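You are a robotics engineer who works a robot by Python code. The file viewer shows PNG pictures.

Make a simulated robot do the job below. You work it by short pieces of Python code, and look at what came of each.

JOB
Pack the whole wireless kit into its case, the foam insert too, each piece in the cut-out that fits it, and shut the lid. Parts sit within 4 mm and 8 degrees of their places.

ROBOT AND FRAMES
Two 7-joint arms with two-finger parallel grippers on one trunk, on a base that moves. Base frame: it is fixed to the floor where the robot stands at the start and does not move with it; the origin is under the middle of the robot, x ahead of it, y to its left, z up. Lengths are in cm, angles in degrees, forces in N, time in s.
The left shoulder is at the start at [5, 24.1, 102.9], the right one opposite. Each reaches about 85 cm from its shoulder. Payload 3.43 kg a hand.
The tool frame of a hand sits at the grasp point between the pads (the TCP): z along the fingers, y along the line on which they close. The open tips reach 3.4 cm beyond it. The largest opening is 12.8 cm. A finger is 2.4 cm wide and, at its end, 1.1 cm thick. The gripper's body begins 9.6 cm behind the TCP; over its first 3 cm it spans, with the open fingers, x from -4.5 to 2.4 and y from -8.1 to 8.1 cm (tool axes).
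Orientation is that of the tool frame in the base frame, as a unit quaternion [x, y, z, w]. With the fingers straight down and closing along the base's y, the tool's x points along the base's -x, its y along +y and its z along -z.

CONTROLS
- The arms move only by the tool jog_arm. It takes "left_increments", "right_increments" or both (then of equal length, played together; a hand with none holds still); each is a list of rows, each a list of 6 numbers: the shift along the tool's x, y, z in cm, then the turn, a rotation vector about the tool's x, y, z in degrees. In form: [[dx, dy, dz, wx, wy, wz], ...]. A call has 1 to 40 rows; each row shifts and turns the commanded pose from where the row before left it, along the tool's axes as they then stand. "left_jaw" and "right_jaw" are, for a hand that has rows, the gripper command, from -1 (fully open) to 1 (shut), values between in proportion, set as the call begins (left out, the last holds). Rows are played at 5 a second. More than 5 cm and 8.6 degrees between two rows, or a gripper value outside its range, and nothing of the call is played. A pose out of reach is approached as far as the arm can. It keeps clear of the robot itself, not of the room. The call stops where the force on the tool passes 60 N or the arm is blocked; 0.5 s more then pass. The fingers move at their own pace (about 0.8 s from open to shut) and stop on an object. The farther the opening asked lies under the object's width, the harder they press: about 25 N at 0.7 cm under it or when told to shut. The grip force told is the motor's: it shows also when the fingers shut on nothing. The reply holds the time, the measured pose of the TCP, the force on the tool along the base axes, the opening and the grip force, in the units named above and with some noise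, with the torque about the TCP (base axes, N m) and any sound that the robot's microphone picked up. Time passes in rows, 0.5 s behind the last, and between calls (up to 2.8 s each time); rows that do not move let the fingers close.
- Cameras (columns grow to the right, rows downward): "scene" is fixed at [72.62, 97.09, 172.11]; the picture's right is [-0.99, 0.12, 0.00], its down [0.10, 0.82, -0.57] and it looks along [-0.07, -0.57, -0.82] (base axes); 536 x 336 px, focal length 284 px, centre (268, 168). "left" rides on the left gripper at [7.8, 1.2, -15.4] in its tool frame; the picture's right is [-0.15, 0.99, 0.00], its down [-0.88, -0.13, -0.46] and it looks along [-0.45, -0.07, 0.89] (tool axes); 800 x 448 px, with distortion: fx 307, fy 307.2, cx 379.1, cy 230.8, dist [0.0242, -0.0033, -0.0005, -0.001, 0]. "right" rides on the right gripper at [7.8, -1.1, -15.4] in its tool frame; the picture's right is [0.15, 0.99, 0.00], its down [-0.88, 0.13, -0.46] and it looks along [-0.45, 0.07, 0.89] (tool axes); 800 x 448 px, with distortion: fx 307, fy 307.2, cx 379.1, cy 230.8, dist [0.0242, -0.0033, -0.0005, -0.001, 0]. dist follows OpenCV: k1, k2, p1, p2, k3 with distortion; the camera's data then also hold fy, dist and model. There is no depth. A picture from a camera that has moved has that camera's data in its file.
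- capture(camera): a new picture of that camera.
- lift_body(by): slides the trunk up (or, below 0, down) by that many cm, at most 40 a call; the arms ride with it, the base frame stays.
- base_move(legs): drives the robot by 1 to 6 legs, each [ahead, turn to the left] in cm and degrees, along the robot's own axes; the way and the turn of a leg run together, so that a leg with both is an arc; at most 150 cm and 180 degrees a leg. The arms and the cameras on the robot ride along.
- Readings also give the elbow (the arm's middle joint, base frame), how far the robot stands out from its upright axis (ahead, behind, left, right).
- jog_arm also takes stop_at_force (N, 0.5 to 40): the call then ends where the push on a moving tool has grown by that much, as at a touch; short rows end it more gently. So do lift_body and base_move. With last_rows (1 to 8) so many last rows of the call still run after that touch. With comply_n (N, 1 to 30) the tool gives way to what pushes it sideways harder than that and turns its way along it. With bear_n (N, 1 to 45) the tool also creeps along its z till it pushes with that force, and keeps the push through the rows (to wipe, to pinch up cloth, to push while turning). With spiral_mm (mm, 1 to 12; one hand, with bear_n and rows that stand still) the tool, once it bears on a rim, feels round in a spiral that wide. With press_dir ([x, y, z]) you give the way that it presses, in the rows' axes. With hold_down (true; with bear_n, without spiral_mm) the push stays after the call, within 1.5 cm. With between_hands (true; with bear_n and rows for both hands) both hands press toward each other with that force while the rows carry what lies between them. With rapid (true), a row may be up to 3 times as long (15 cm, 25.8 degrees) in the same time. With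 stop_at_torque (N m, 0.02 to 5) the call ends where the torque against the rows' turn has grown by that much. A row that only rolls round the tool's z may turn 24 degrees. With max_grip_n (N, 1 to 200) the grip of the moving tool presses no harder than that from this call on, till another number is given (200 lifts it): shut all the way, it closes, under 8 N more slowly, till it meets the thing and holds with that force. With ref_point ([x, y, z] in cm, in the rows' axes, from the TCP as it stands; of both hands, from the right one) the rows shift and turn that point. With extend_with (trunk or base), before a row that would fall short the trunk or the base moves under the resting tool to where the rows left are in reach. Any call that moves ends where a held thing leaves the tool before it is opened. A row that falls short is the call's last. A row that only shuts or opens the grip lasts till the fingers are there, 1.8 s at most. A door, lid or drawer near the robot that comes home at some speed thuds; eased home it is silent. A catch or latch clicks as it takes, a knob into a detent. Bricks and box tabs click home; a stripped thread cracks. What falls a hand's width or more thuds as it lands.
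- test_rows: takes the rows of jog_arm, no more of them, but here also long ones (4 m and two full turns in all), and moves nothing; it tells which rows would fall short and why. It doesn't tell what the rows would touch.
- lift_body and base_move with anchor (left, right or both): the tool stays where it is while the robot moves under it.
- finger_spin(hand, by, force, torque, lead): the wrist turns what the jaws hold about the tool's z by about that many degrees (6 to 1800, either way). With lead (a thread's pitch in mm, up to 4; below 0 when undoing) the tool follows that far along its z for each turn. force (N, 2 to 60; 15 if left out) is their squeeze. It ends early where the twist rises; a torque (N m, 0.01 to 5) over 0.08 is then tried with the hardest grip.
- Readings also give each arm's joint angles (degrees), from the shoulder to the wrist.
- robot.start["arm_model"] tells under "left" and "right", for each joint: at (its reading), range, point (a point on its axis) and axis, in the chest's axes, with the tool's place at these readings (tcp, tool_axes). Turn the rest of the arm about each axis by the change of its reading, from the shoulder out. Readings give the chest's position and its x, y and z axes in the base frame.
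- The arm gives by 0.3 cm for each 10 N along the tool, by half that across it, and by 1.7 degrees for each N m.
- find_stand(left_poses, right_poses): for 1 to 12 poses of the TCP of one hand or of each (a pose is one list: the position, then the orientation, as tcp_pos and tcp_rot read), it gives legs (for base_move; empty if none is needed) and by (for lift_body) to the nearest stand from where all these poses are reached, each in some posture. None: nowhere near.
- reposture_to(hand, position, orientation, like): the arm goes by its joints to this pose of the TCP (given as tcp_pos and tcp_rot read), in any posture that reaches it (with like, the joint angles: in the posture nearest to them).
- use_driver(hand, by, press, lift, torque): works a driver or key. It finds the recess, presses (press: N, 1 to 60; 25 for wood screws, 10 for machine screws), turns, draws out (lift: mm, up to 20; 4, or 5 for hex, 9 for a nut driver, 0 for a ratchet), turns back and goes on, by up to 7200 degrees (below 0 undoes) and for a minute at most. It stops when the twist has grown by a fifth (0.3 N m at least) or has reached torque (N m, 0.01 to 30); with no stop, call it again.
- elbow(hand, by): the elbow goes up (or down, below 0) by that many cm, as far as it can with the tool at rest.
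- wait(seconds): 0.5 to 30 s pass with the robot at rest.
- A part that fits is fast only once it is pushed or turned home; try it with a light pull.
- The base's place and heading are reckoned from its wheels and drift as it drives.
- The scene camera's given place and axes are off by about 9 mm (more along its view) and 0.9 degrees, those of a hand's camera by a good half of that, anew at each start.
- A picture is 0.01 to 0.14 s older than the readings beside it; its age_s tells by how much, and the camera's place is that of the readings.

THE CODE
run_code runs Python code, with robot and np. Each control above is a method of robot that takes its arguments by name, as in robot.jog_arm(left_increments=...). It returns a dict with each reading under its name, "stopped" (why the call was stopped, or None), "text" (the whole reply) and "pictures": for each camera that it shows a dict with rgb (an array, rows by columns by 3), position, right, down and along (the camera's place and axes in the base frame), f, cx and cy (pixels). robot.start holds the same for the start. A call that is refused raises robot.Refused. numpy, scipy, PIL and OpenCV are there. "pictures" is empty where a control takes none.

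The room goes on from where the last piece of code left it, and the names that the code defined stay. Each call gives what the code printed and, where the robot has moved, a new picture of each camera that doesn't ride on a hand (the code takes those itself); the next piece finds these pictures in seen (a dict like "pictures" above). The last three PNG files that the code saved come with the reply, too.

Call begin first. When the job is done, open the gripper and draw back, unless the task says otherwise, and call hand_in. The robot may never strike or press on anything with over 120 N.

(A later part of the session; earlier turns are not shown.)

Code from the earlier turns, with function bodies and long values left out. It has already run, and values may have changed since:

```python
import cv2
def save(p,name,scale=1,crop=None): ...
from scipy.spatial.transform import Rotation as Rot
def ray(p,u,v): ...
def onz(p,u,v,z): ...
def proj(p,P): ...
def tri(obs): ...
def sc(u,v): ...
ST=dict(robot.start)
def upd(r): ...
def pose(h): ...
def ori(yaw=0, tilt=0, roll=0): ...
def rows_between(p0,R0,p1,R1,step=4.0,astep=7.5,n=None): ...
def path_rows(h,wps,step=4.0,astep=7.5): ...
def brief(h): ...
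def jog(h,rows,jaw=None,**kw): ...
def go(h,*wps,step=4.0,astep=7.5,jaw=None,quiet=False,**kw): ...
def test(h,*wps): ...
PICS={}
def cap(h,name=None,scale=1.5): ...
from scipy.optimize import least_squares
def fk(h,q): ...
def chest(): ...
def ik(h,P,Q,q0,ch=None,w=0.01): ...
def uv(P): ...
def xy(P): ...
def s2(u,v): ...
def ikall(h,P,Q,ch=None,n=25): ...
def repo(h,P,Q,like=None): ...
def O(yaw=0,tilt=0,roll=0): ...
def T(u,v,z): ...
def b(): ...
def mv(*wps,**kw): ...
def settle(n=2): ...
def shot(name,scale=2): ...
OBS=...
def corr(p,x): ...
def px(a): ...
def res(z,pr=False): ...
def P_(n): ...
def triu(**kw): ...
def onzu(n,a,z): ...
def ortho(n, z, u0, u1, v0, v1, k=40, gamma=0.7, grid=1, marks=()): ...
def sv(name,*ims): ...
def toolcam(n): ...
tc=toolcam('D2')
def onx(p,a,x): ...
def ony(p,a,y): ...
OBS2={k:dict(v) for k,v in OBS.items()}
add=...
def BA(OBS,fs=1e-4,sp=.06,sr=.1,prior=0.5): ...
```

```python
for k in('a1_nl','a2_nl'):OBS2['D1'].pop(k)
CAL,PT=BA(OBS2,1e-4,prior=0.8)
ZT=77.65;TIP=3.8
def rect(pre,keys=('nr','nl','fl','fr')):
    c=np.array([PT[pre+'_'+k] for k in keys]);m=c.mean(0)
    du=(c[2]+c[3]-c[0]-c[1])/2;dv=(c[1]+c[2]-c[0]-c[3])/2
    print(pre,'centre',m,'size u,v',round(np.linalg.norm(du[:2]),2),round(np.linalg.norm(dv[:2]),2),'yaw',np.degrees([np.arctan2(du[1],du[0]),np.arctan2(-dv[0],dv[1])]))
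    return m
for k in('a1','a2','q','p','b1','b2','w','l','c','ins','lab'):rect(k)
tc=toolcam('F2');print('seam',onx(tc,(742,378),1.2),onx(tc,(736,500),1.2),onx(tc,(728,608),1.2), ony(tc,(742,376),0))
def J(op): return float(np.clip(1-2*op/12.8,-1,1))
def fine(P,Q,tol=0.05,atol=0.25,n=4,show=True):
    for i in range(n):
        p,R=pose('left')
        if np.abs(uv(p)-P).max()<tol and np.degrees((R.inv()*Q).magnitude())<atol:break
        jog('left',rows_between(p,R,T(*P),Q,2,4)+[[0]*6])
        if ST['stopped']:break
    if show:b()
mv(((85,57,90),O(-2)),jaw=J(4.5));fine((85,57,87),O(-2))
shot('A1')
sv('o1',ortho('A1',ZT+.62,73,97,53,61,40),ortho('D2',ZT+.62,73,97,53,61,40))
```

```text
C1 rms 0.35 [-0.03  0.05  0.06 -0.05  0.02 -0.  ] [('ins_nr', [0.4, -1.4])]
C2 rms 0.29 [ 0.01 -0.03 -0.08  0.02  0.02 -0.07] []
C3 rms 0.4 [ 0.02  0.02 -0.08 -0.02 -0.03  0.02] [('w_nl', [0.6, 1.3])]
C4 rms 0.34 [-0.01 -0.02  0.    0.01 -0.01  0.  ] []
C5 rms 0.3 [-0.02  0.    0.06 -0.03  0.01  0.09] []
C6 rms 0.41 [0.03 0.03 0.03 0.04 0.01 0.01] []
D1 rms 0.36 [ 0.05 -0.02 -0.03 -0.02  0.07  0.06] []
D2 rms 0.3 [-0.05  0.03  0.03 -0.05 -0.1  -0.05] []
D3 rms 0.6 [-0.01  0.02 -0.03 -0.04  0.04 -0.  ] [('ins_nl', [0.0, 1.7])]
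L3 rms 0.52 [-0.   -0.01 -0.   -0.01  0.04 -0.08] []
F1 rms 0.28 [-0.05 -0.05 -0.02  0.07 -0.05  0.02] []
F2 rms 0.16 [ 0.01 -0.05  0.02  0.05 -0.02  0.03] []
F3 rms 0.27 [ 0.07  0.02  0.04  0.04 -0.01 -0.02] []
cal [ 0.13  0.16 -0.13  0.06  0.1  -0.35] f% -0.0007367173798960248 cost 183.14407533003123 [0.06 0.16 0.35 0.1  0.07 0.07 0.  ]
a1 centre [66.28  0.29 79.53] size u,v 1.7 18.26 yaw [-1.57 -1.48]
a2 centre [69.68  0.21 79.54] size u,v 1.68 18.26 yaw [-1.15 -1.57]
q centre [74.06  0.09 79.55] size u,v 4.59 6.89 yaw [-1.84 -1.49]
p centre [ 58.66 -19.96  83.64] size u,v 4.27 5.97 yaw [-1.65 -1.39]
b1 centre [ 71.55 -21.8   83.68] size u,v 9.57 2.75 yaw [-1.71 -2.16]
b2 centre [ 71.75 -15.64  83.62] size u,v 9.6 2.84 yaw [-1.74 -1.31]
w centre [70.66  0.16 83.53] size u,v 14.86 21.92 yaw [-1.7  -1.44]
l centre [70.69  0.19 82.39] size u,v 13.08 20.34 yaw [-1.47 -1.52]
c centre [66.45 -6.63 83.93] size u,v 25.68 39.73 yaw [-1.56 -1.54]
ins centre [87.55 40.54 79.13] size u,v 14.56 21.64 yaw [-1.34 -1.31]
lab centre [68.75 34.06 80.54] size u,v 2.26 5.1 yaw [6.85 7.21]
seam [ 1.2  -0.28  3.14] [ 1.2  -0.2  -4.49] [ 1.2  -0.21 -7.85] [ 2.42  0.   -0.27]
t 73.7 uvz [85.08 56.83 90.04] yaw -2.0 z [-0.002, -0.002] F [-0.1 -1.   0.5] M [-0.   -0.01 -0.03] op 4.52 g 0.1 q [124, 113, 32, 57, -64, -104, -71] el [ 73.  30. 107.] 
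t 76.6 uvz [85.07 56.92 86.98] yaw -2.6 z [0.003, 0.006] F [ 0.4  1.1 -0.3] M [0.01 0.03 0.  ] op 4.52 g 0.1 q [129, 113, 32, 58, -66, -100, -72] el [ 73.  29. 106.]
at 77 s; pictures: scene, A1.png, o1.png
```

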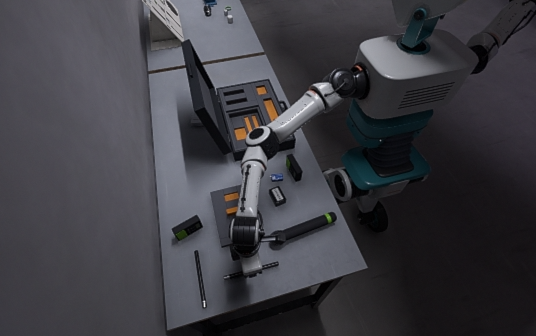

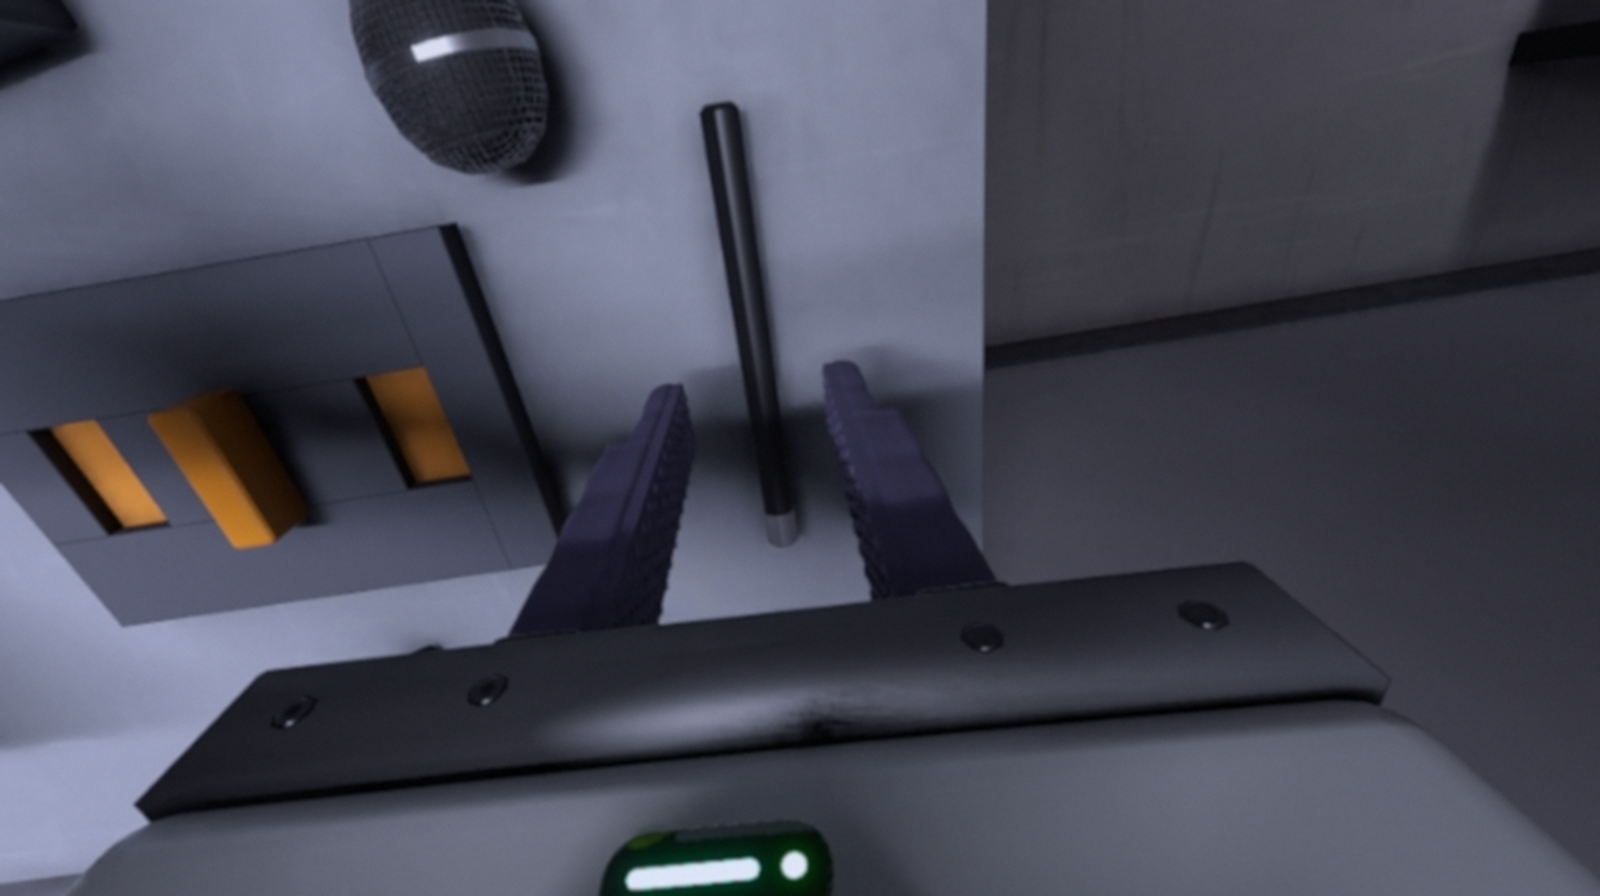

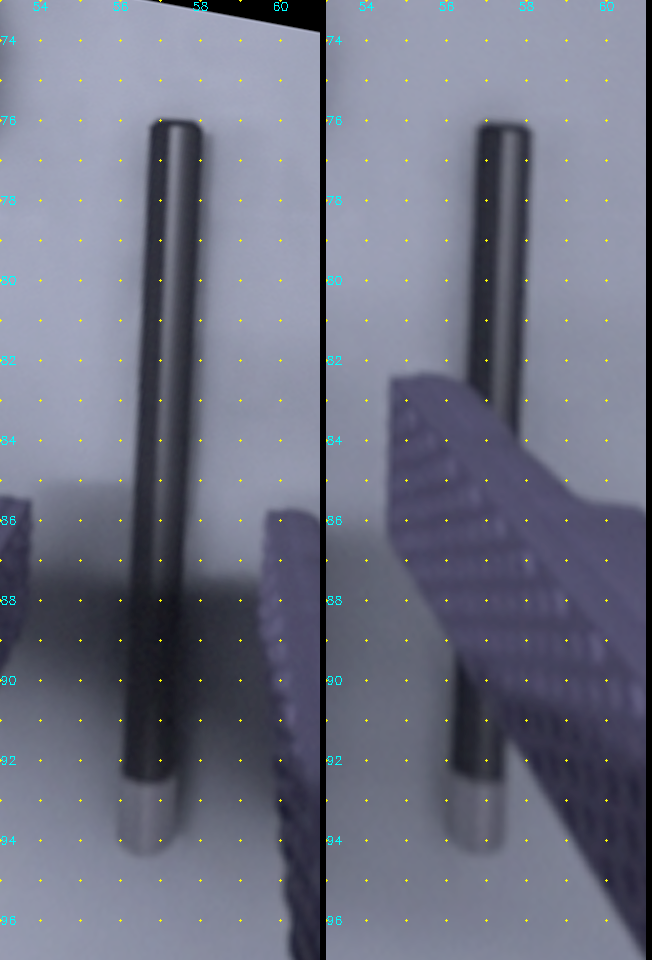

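```python
tc=toolcam('A1');print(onx(tc,(684,387),1.2),onx(tc,(823,367),1.2))
def down(dz,f=3,step=0.12,**kw):
    p,R=pose('left');r=go('left',(p-[0,0,dz],R),step=step,stop_at_force=f,quiet=True,**kw);b();return r
def up(dz,step=2,**kw):
    p,R=pose('left');r=go('left',(p+[0,0,dz],R),step=step,quiet=True,**kw);b();return r
def grip(op=None,**kw):
    r=jog('left',[[0]*6],jaw=1 if op is None else J(op),**kw);r=settle(2);b();return r
mv(((84.97,57.0,82.3),O(-2.5)),step=1.5);fine((84.97,57.0,82.3),O(-2.5),tol=0.08,atol=0.4,n=2)
down(1.5)
shot('A2')
```

```text
[ 1.2  -2.12  3.12] [1.2  2.39 3.21]
t 78.2 uvz [85.2  56.9  82.32] yaw -2.4 z [0.0, 0.004] F [-0.6  0.4  0.3] M [-0.   -0.02  0.01] op 4.52 g 0.0 q [134, 114, 32, 56, -67, -93, -71] el [ 73.  29. 105.] 
t 79.2 uvz [84.84 57.05 82.26] yaw -2.6 z [-0.0, -0.002] F [-0.6 -0.2 -0.2] M [0.   0.02 0.  ] op 4.52 g 0.1 q [134, 115, 32, 55, -66, -94, -71] el [ 73.  30. 105.] 
STOPPED stopped in row 11 (left hand): the force on the tool changed by as much as was asked; the commanded pose now lies on the row's line, as far along as the tool got
t 82.0 uvz [85.02 56.94 81.41] yaw -2.6 z [-0.0, -0.002] F [-0.5 -0.3  0.7] M [ 0.    0.02 -0.01] op 4.52 g 0.0 q [134, 115, 32, 55, -67, -93, -71] el [ 72.  30. 104.] stopped in row 11 (left hand): the force on the tool changed by as much as was asked; the commanded pose now lies on the row's line, as far along as the tool got
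at 82 s; pictures: scene, A2.png
```

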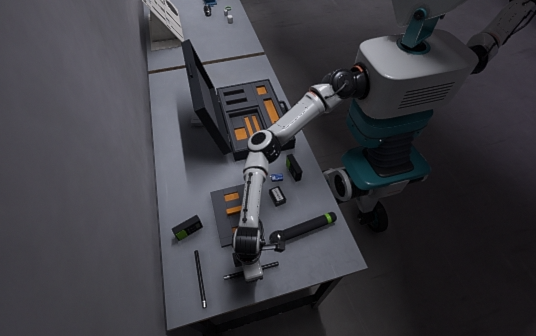

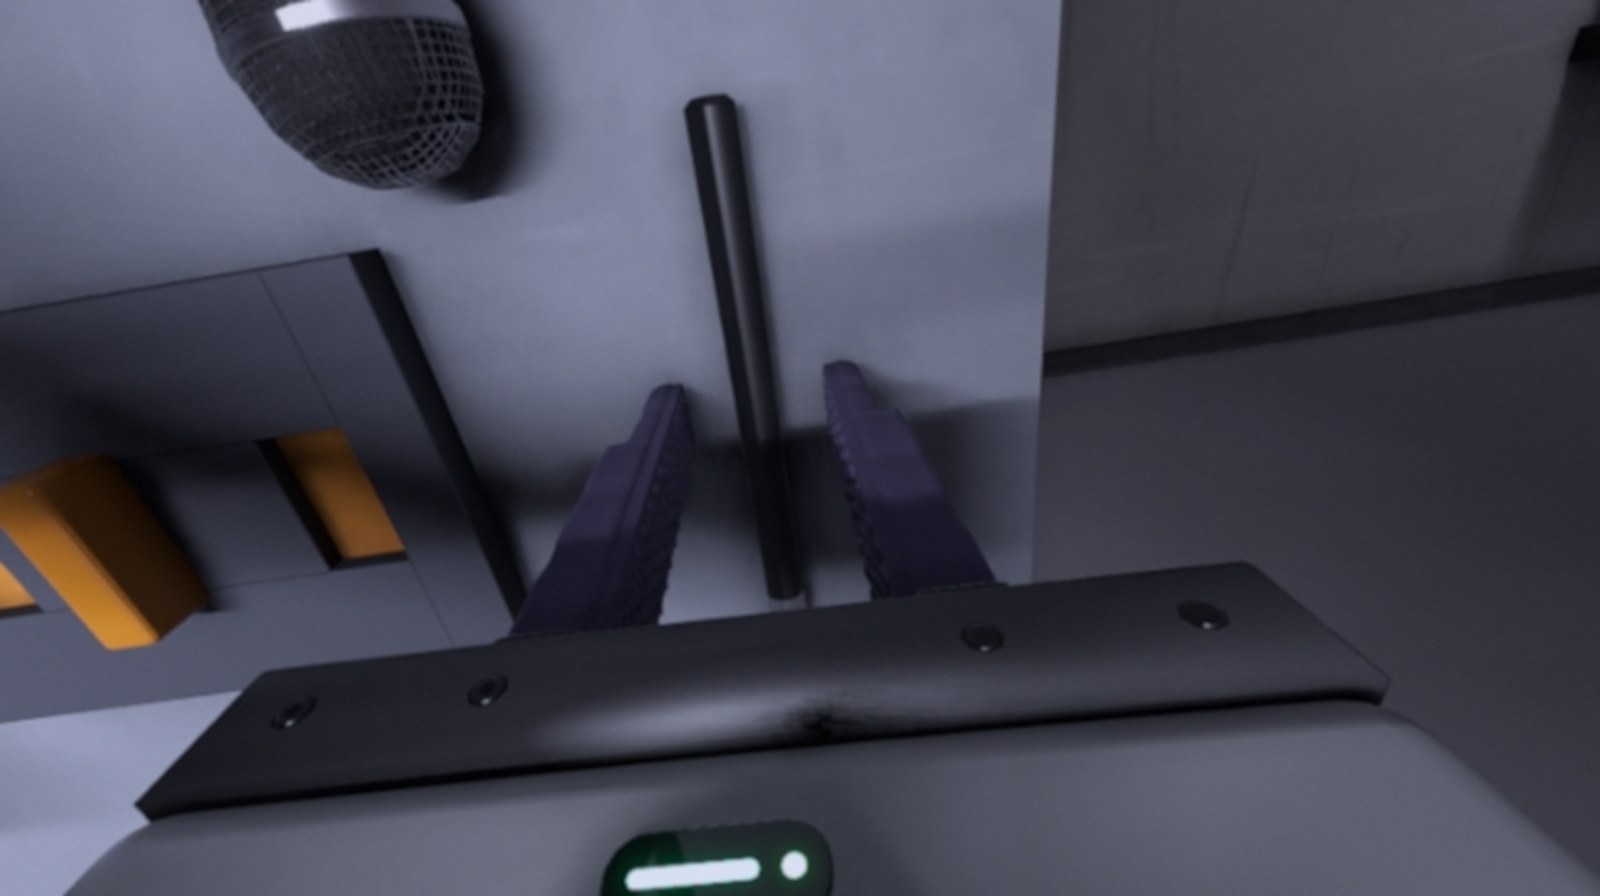

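```python
up(0.17)
grip()
shot('A3')
up(6,step=1.2)
shot('A4')
def toolortho(n,z,x0,x1,y0,y1,k=40,gamma=0.7,marks=()):
    # picture: right=+y tool, down=-x tool
    p=toolcam(n)
    X,Y=np.meshgrid(np.arange(x1,x0,-1/k),np.arange(y0,y1,1/k),indexing='ij')
    m=proj(p,np.stack([X.ravel(),Y.ravel(),np.full(X.size,z)],1)).reshape(*X.shape,2).astype(np.float32)
    im=cv2.remap(p['rgb'],m[...,0],m[...,1],cv2.INTER_CUBIC);im=(255*(im/255.)**gamma).astype(np.uint8).copy()
    for x in np.arange(np.ceil(x0),x1+.01):
        for y in np.arange(np.ceil(y0),y1):cv2.circle(im,(int(round((y-y0)*k)),int(round((x1-x)*k))),1,(255,255,0),-1)
        if x%2==0:cv2.putText(im,'%d'%x,(0,int((x1-x)*k)+4),0,0.4,(0,255,255),1)
    for y in np.arange(np.ceil(y0),y1):
        if y%2==0:cv2.putText(im,'%d'%y,(int((y-y0)*k)-5,10),0,0.4,(0,255,255),1)
    for poly in marks:
        cv2.polylines(im,[np.array([[(q[1]-y0)*k,(x1-q[0])*k] for q in poly]).round().astype(np.int32)],True,(255,0,0),1)
    return im
zc=PICS['A3']['tcp'][0][2]-(ZT+.62);print(zc)
sv('o1',toolortho('A3',zc,-10,11,-3,3,50),toolortho('A4',zc,-10,11,-3,3,50))
```

```text
t 82.9 uvz [84.94 57.   81.4 ] yaw -2.6 z [-0.0, -0.002] F [ 0.1 -0.3 -0.6] M [ 0.01  0.01 -0.01] op 4.52 g 0.0 q [134, 115, 32, 55, -67, -93, -71] el [ 72.  30. 105.] 
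t 84.4 uvz [84.95 57.   81.41] yaw -2.6 z [-0.0, -0.002] F [0.8 0.2 0.3] M [-0.01  0.02  0.  ] op 1.29 g 25.5 q [134, 115, 32, 55, -67, -93, -71] el [ 72.  30. 105.] 
t 86.4 uvz [84.91 56.96 87.74] yaw -2.6 z [-0.0, -0.002] F [ 0.3 -0.7 -0.7] M [-0.02 -0.01 -0.02] op 1.29 g 25.2 q [128, 113, 32, 57, -66, -101, -72] el [ 73.  30. 107.] 
3.1399999999999864
at 87 s; pictures: scene, A3.png, A4.png, o1.png
```

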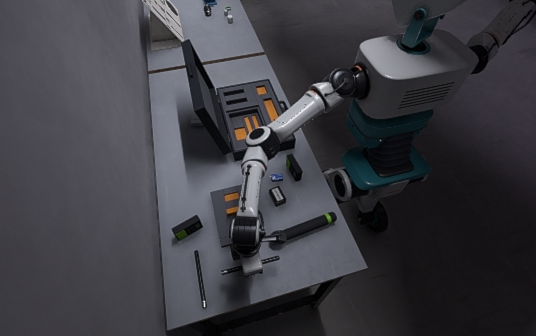

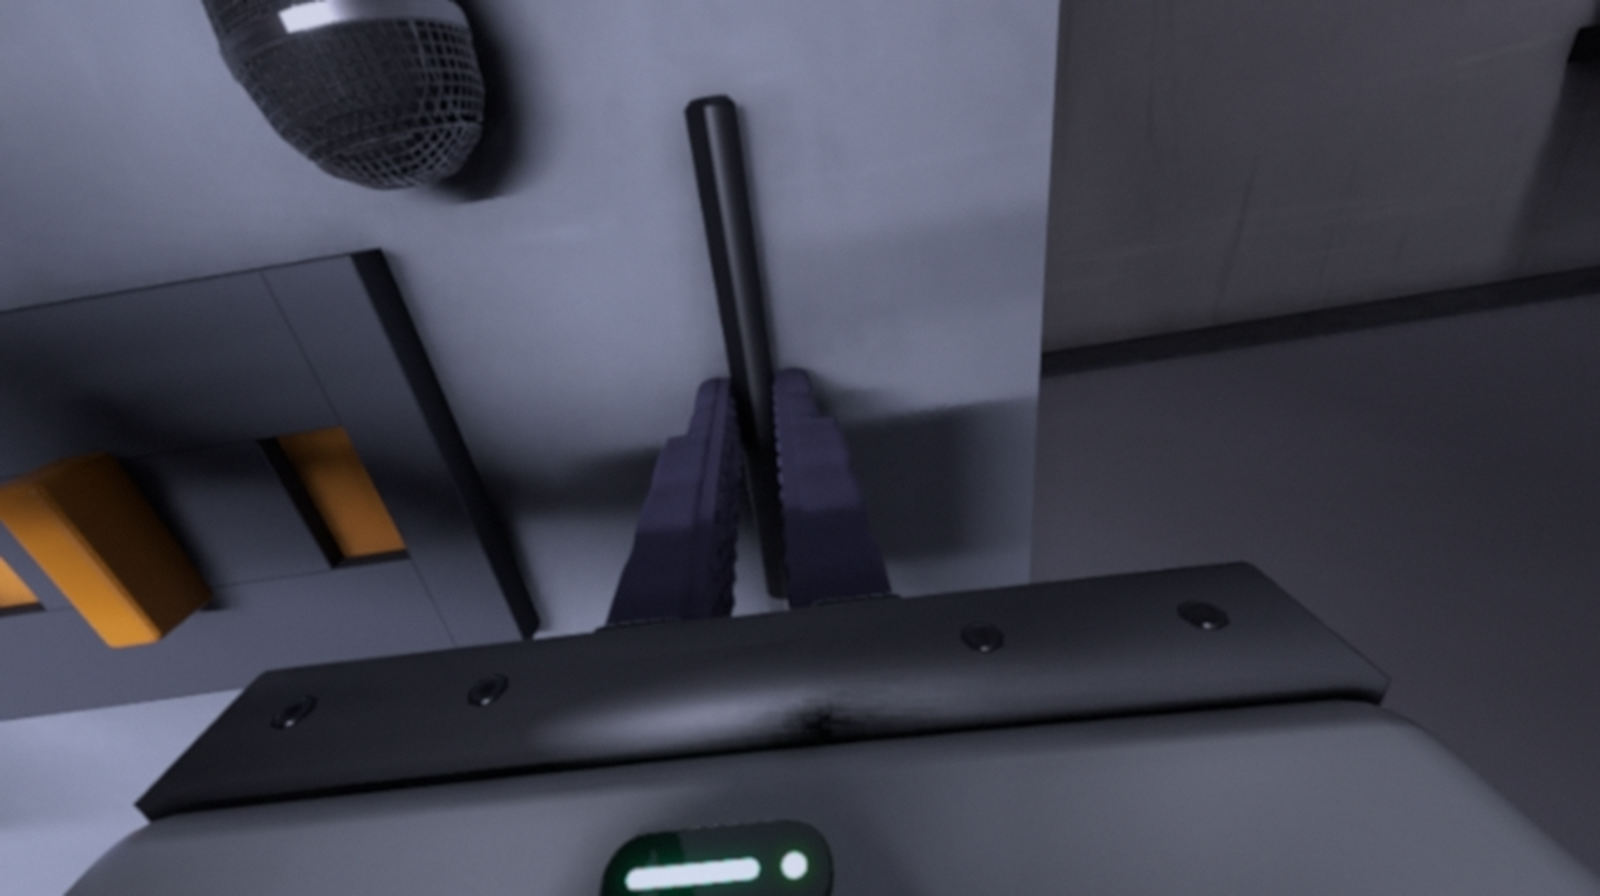

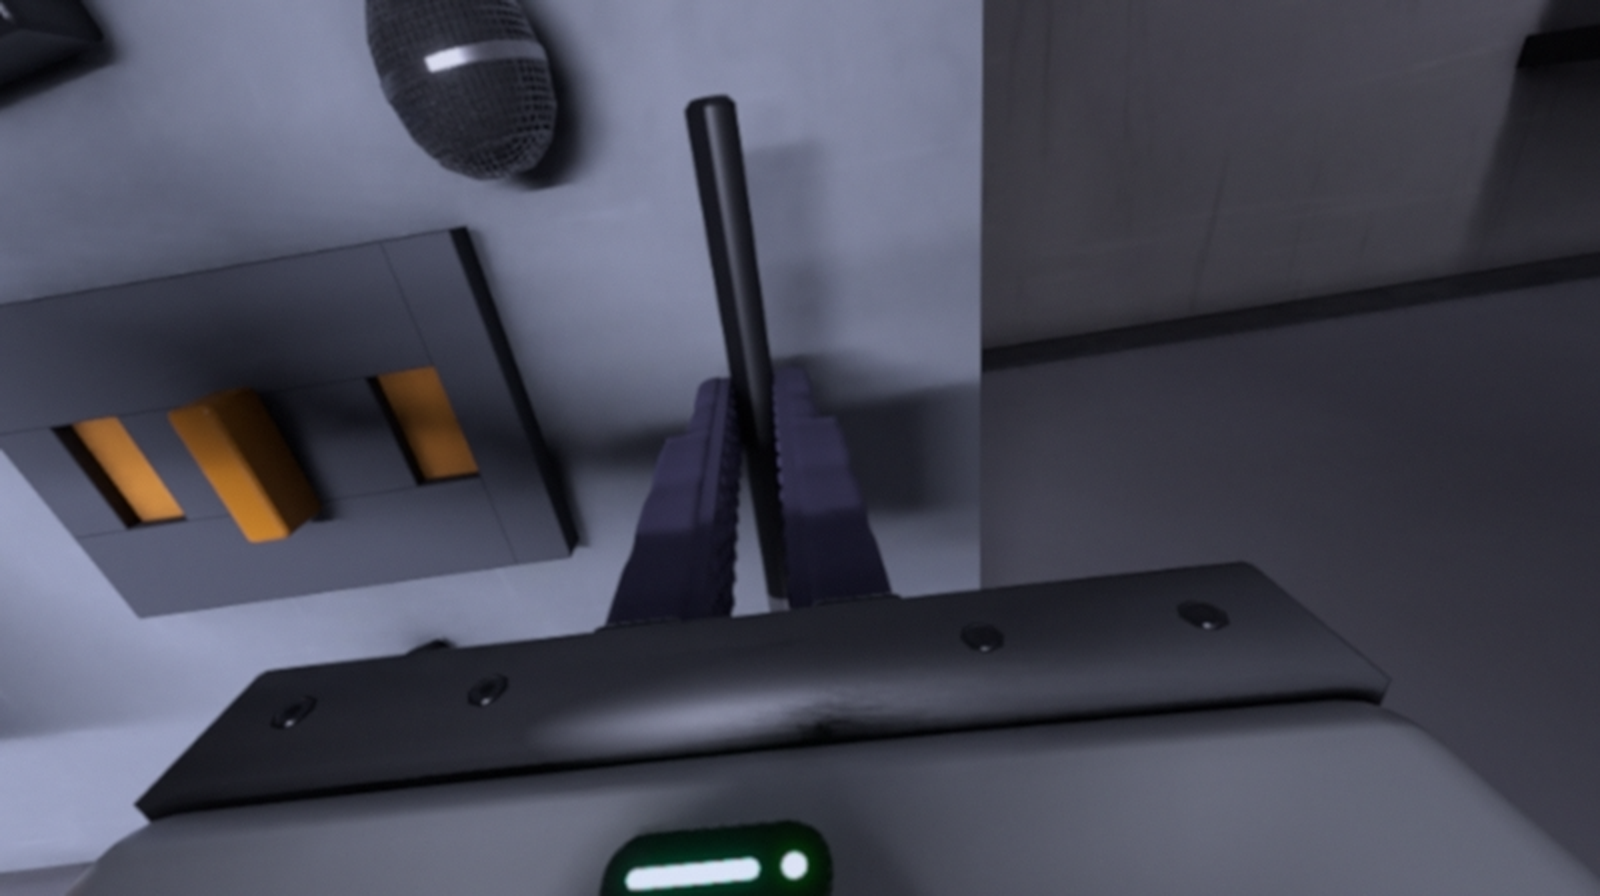

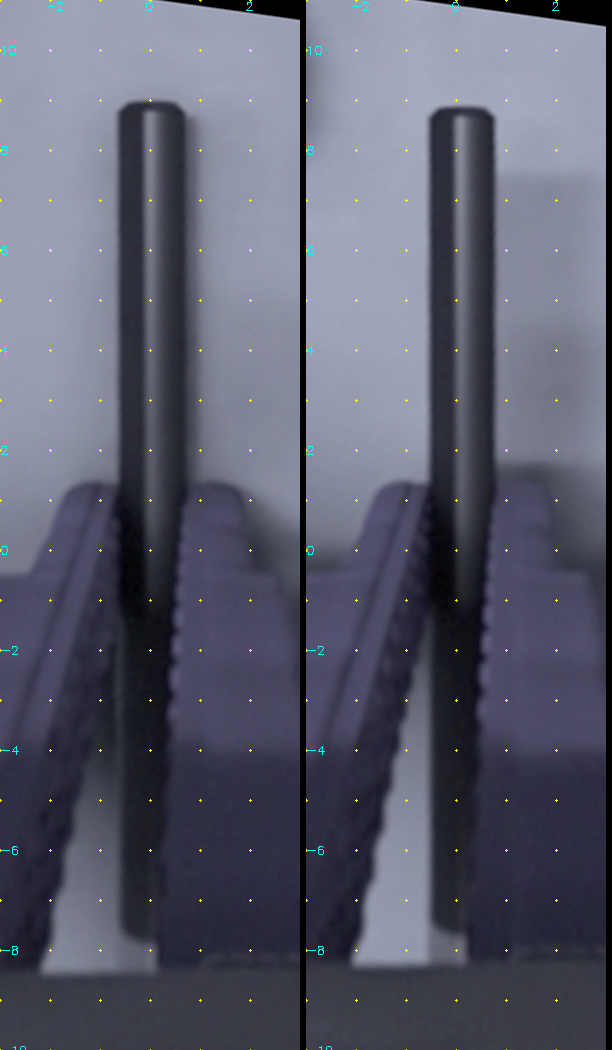

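```python
_t=[toolcam(n) for n in PICS if 'tcp' in PICS[n]]
TC=dict(_t[0]);TC['position']=np.mean([t['position'] for t in _t],0)
_M=Rot.from_matrix([np.stack([t['right'],t['down'],t['along']],1) for t in _t]).mean().as_matrix();TC['right'],TC['down'],TC['along']=_M.T
print(TC['position'],np.std([t['position'] for t in _t],0))
_toolcam=toolcam
def toolcam(n):
    q=dict(TC);q['rgb']=PICS[n]['rgb'];return q
CY=-1.5
def box(c,su,sv_,yaw=CY):
    R=Rot.from_euler('z',yaw,degrees=True)
    return [np.array([c[0],c[1],0])+R.apply([a*su/2,b_*sv_/2,0]) for a,b_ in((-1,-1),(-1,1),(1,1),(1,-1))]
def intool(n,P):
    t,R=PICS[n]['tcp'];return R.inv().apply(xy(P)-t)
mv(((84,55,94),O(0)),((72,25,94),O(45)),((66.36,0.29,93),O(88.5)),step=3)
mv(((66.36,0.29,86.5),O(88.5)),step=1.5);fine((66.36,0.29,86),O(88.5),tol=0.08,atol=0.4,n=3)
shot('A5')
sv('o1',ortho('A5',79.53,62,73,-12,12,50,marks=[box((66.28,.29),1.7,18.26),box((69.68,.21),1.7,18.26)]))
sv('o2',toolortho('A5',3.14,-10,11,-3,3,50))
```

```text
[  7.6    1.21 -15.5 ] [0.09 0.08 0.1 ]
t 92.0 uvz [66.49  0.28 92.82] yaw 88.4 z [-0.006, 0.001] F [ 0.2 -0.3  0. ] M [0.05 0.02 0.01] op 1.29 g 24.5 q [105, -12, 93, 130, -101, -81, 64] el [ 39. -10. 121.] 
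t 93.3 uvz [66.39  0.29 86.46] yaw 88.3 z [0.001, -0.002] F [-0.7 -0.5 -0.9] M [-0.02  0.03 -0.02] op 1.29 g 25.1 q [99, -11, 103, 130, -89, -76, 61] el [ 39. -11. 117.] 
t 95.4 uvz [66.27  0.26 86.05] yaw 88.4 z [-0.007, -0.001] F [-0.   0.5 -0.9] M [-0.01  0.    0.  ] op 1.29 g 25.3 q [98, -10, 104, 130, -89, -76, 61] el [ 39. -11. 117.]
at 96 s; pictures: scene, A5.png, o1.png, o2.png
```

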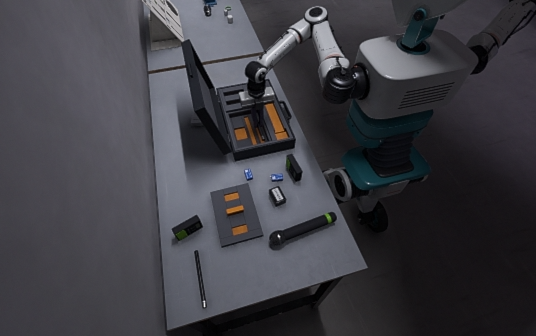

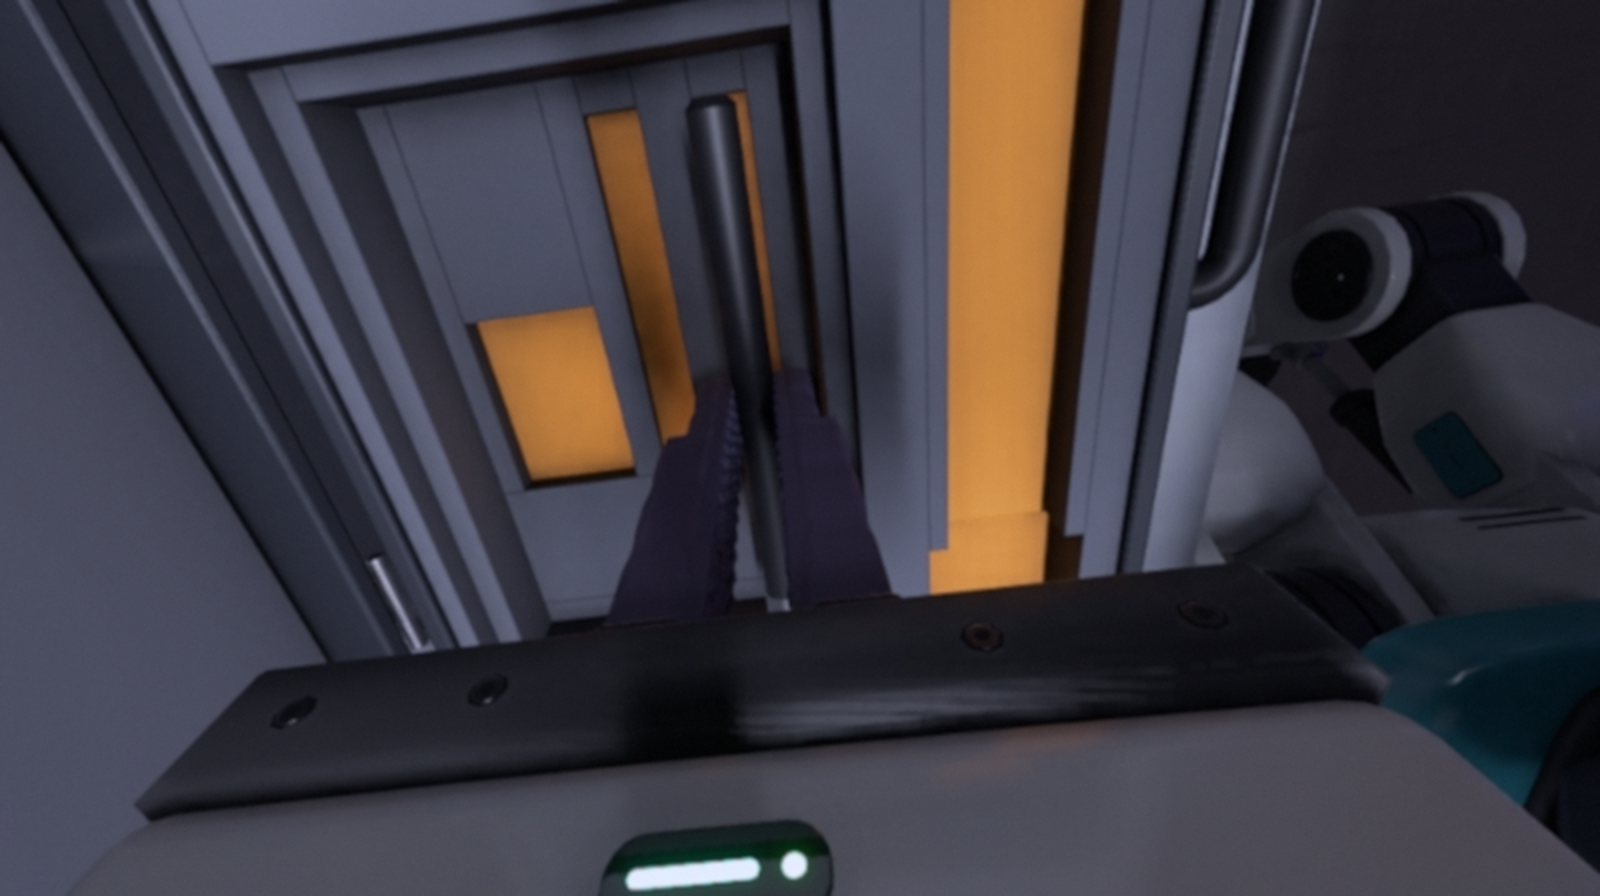

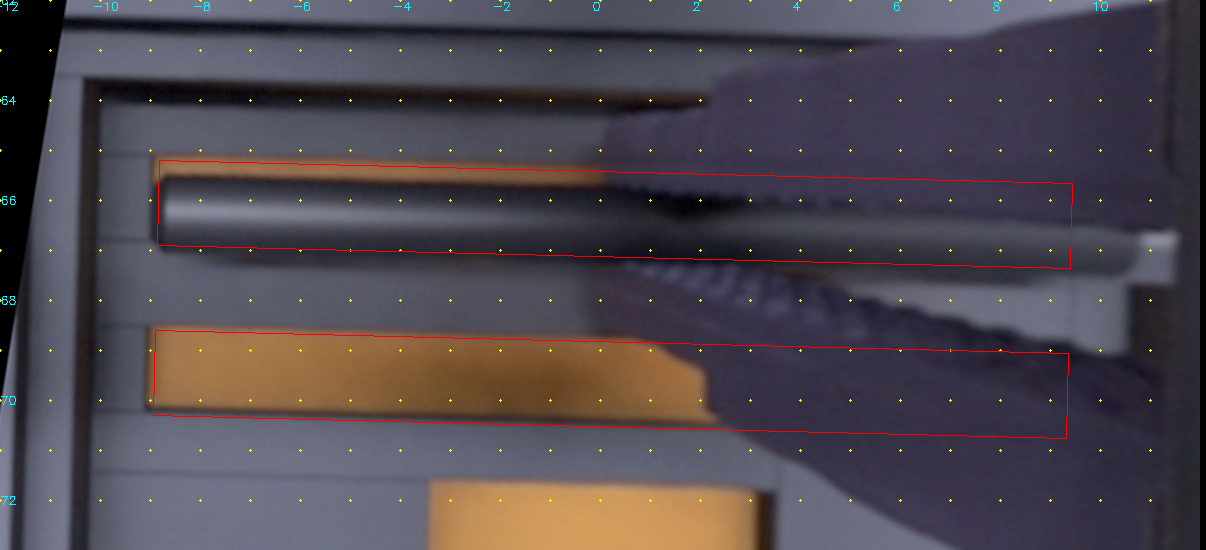

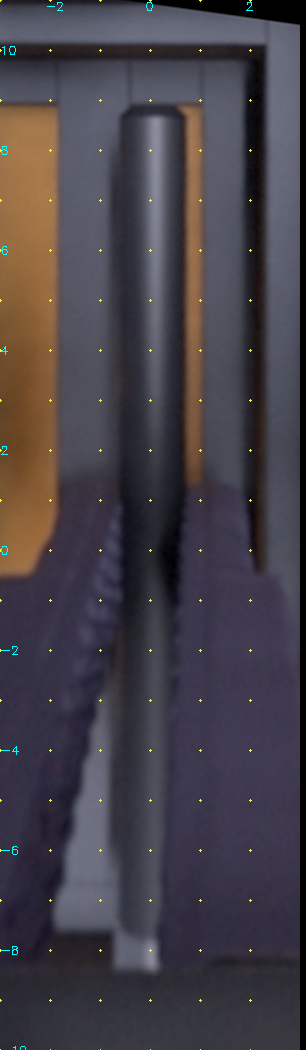

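```python
def P_(n):
    p=PICS[n]
    if 'tcp' not in p: return corr(p,CAL)
    t,R=p['tcp'];q=dict(p);q['position']=t+R.apply(TC['position'])
    for k in('right','down','along'):q[k]=R.apply(TC[k])
    return q
mv(((66.22,0.18,84.2),O(88.5)),step=0.6);settle();b()
down(1.4)
shot('A6')
sv('o1',ortho('A6',79.53,62,73,-12,12,50,marks=[box((66.28,.29),1.7,18.26),box((69.68,.21),1.7,18.26)]))
```

```text
t 97.1 uvz [66.26  0.2  84.03] yaw 88.4 z [-0.004, -0.001] F [-0.2  0.  -0.3] M [0.02 0.02 0.  ] op 1.29 g 24.9 q [96, -10, 106, 130, -85, -74, 61] el [ 40. -11. 116.] 
t 97.6 uvz [66.26  0.2  84.03] yaw 88.4 z [-0.004, -0.001] F [-0.4 -0.2  0.1] M [ 0.    0.02 -0.02] op 1.29 g 25.1 q [96, -10, 106, 130, -85, -74, 61] el [ 40. -11. 116.] 
STOPPED stopped in row 8 (left hand): the force on the tool changed by as much as was asked; the commanded pose now lies on the row's line, as far along as the tool got
t 99.8 uvz [66.43  0.19 83.45] yaw 88.4 z [-0.004, -0.001] F [0.3 0.5 0. ] M [-0.03 -0.02  0.01] op 1.29 g 25.0 q [96, -10, 107, 129, -84, -74, 61] el [ 40. -11. 116.] stopped in row 8 (left hand): the force on the tool changed by as much as was asked; the commanded pose now lies on the row's line, as far along as the tool got
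at 100 s; pictures: scene, A6.png, o1.png
```

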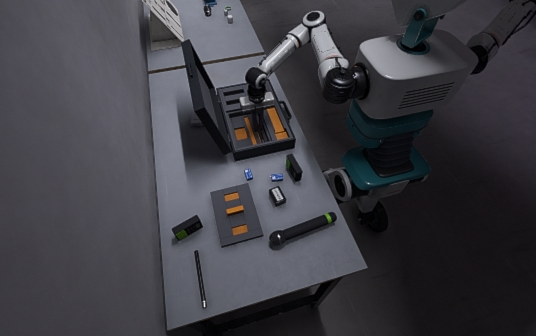

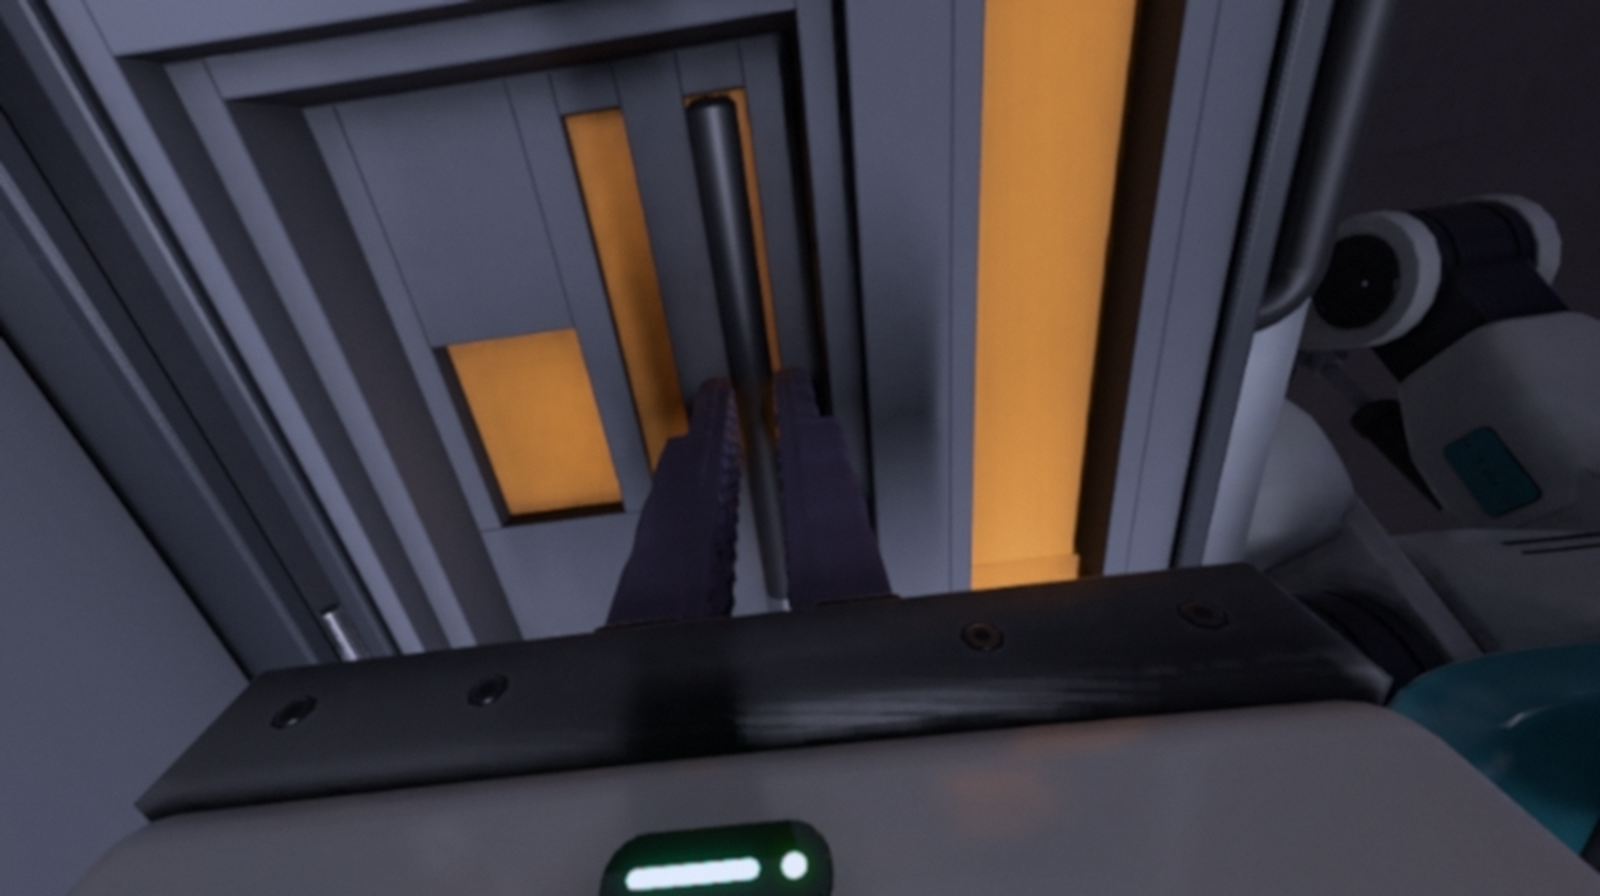

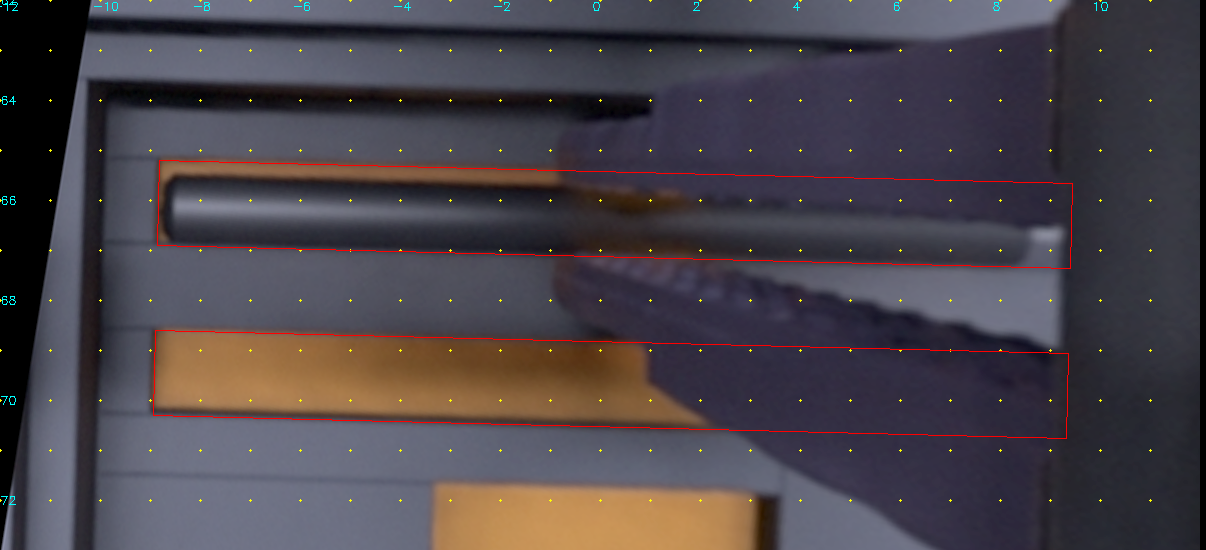

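```python
grip(1.85)
shot('A7')
up(9,step=1.5)
shot('A8')
sv('o1',ortho('A7',79.53,62,73,-12,12,50,marks=[box((66.28,.29),1.7,18.26),box((69.68,.21),1.7,18.26)]))
```

```text
t 101.6 uvz [66.42  0.18 83.44] yaw 88.4 z [0.0, 0.0] F [ 0.4 -0.2  0.1] M [ 0.04 -0.01  0.02] op 1.85 g 0.1 q [96, -10, 107, 129, -84, -74, 61] el [ 40. -12. 116.] 
t 103.8 uvz [66.42  0.26 92.51] yaw 88.4 z [0.0, 0.0] F [-0.6  0.2 -0.3] M [0.06 0.01 0.  ] op 1.85 g 0.0 q [104, -13, 94, 130, -100, -81, 64] el [ 38. -10. 120.]
at 104 s; pictures: scene, A7.png, A8.png, o1.png
```

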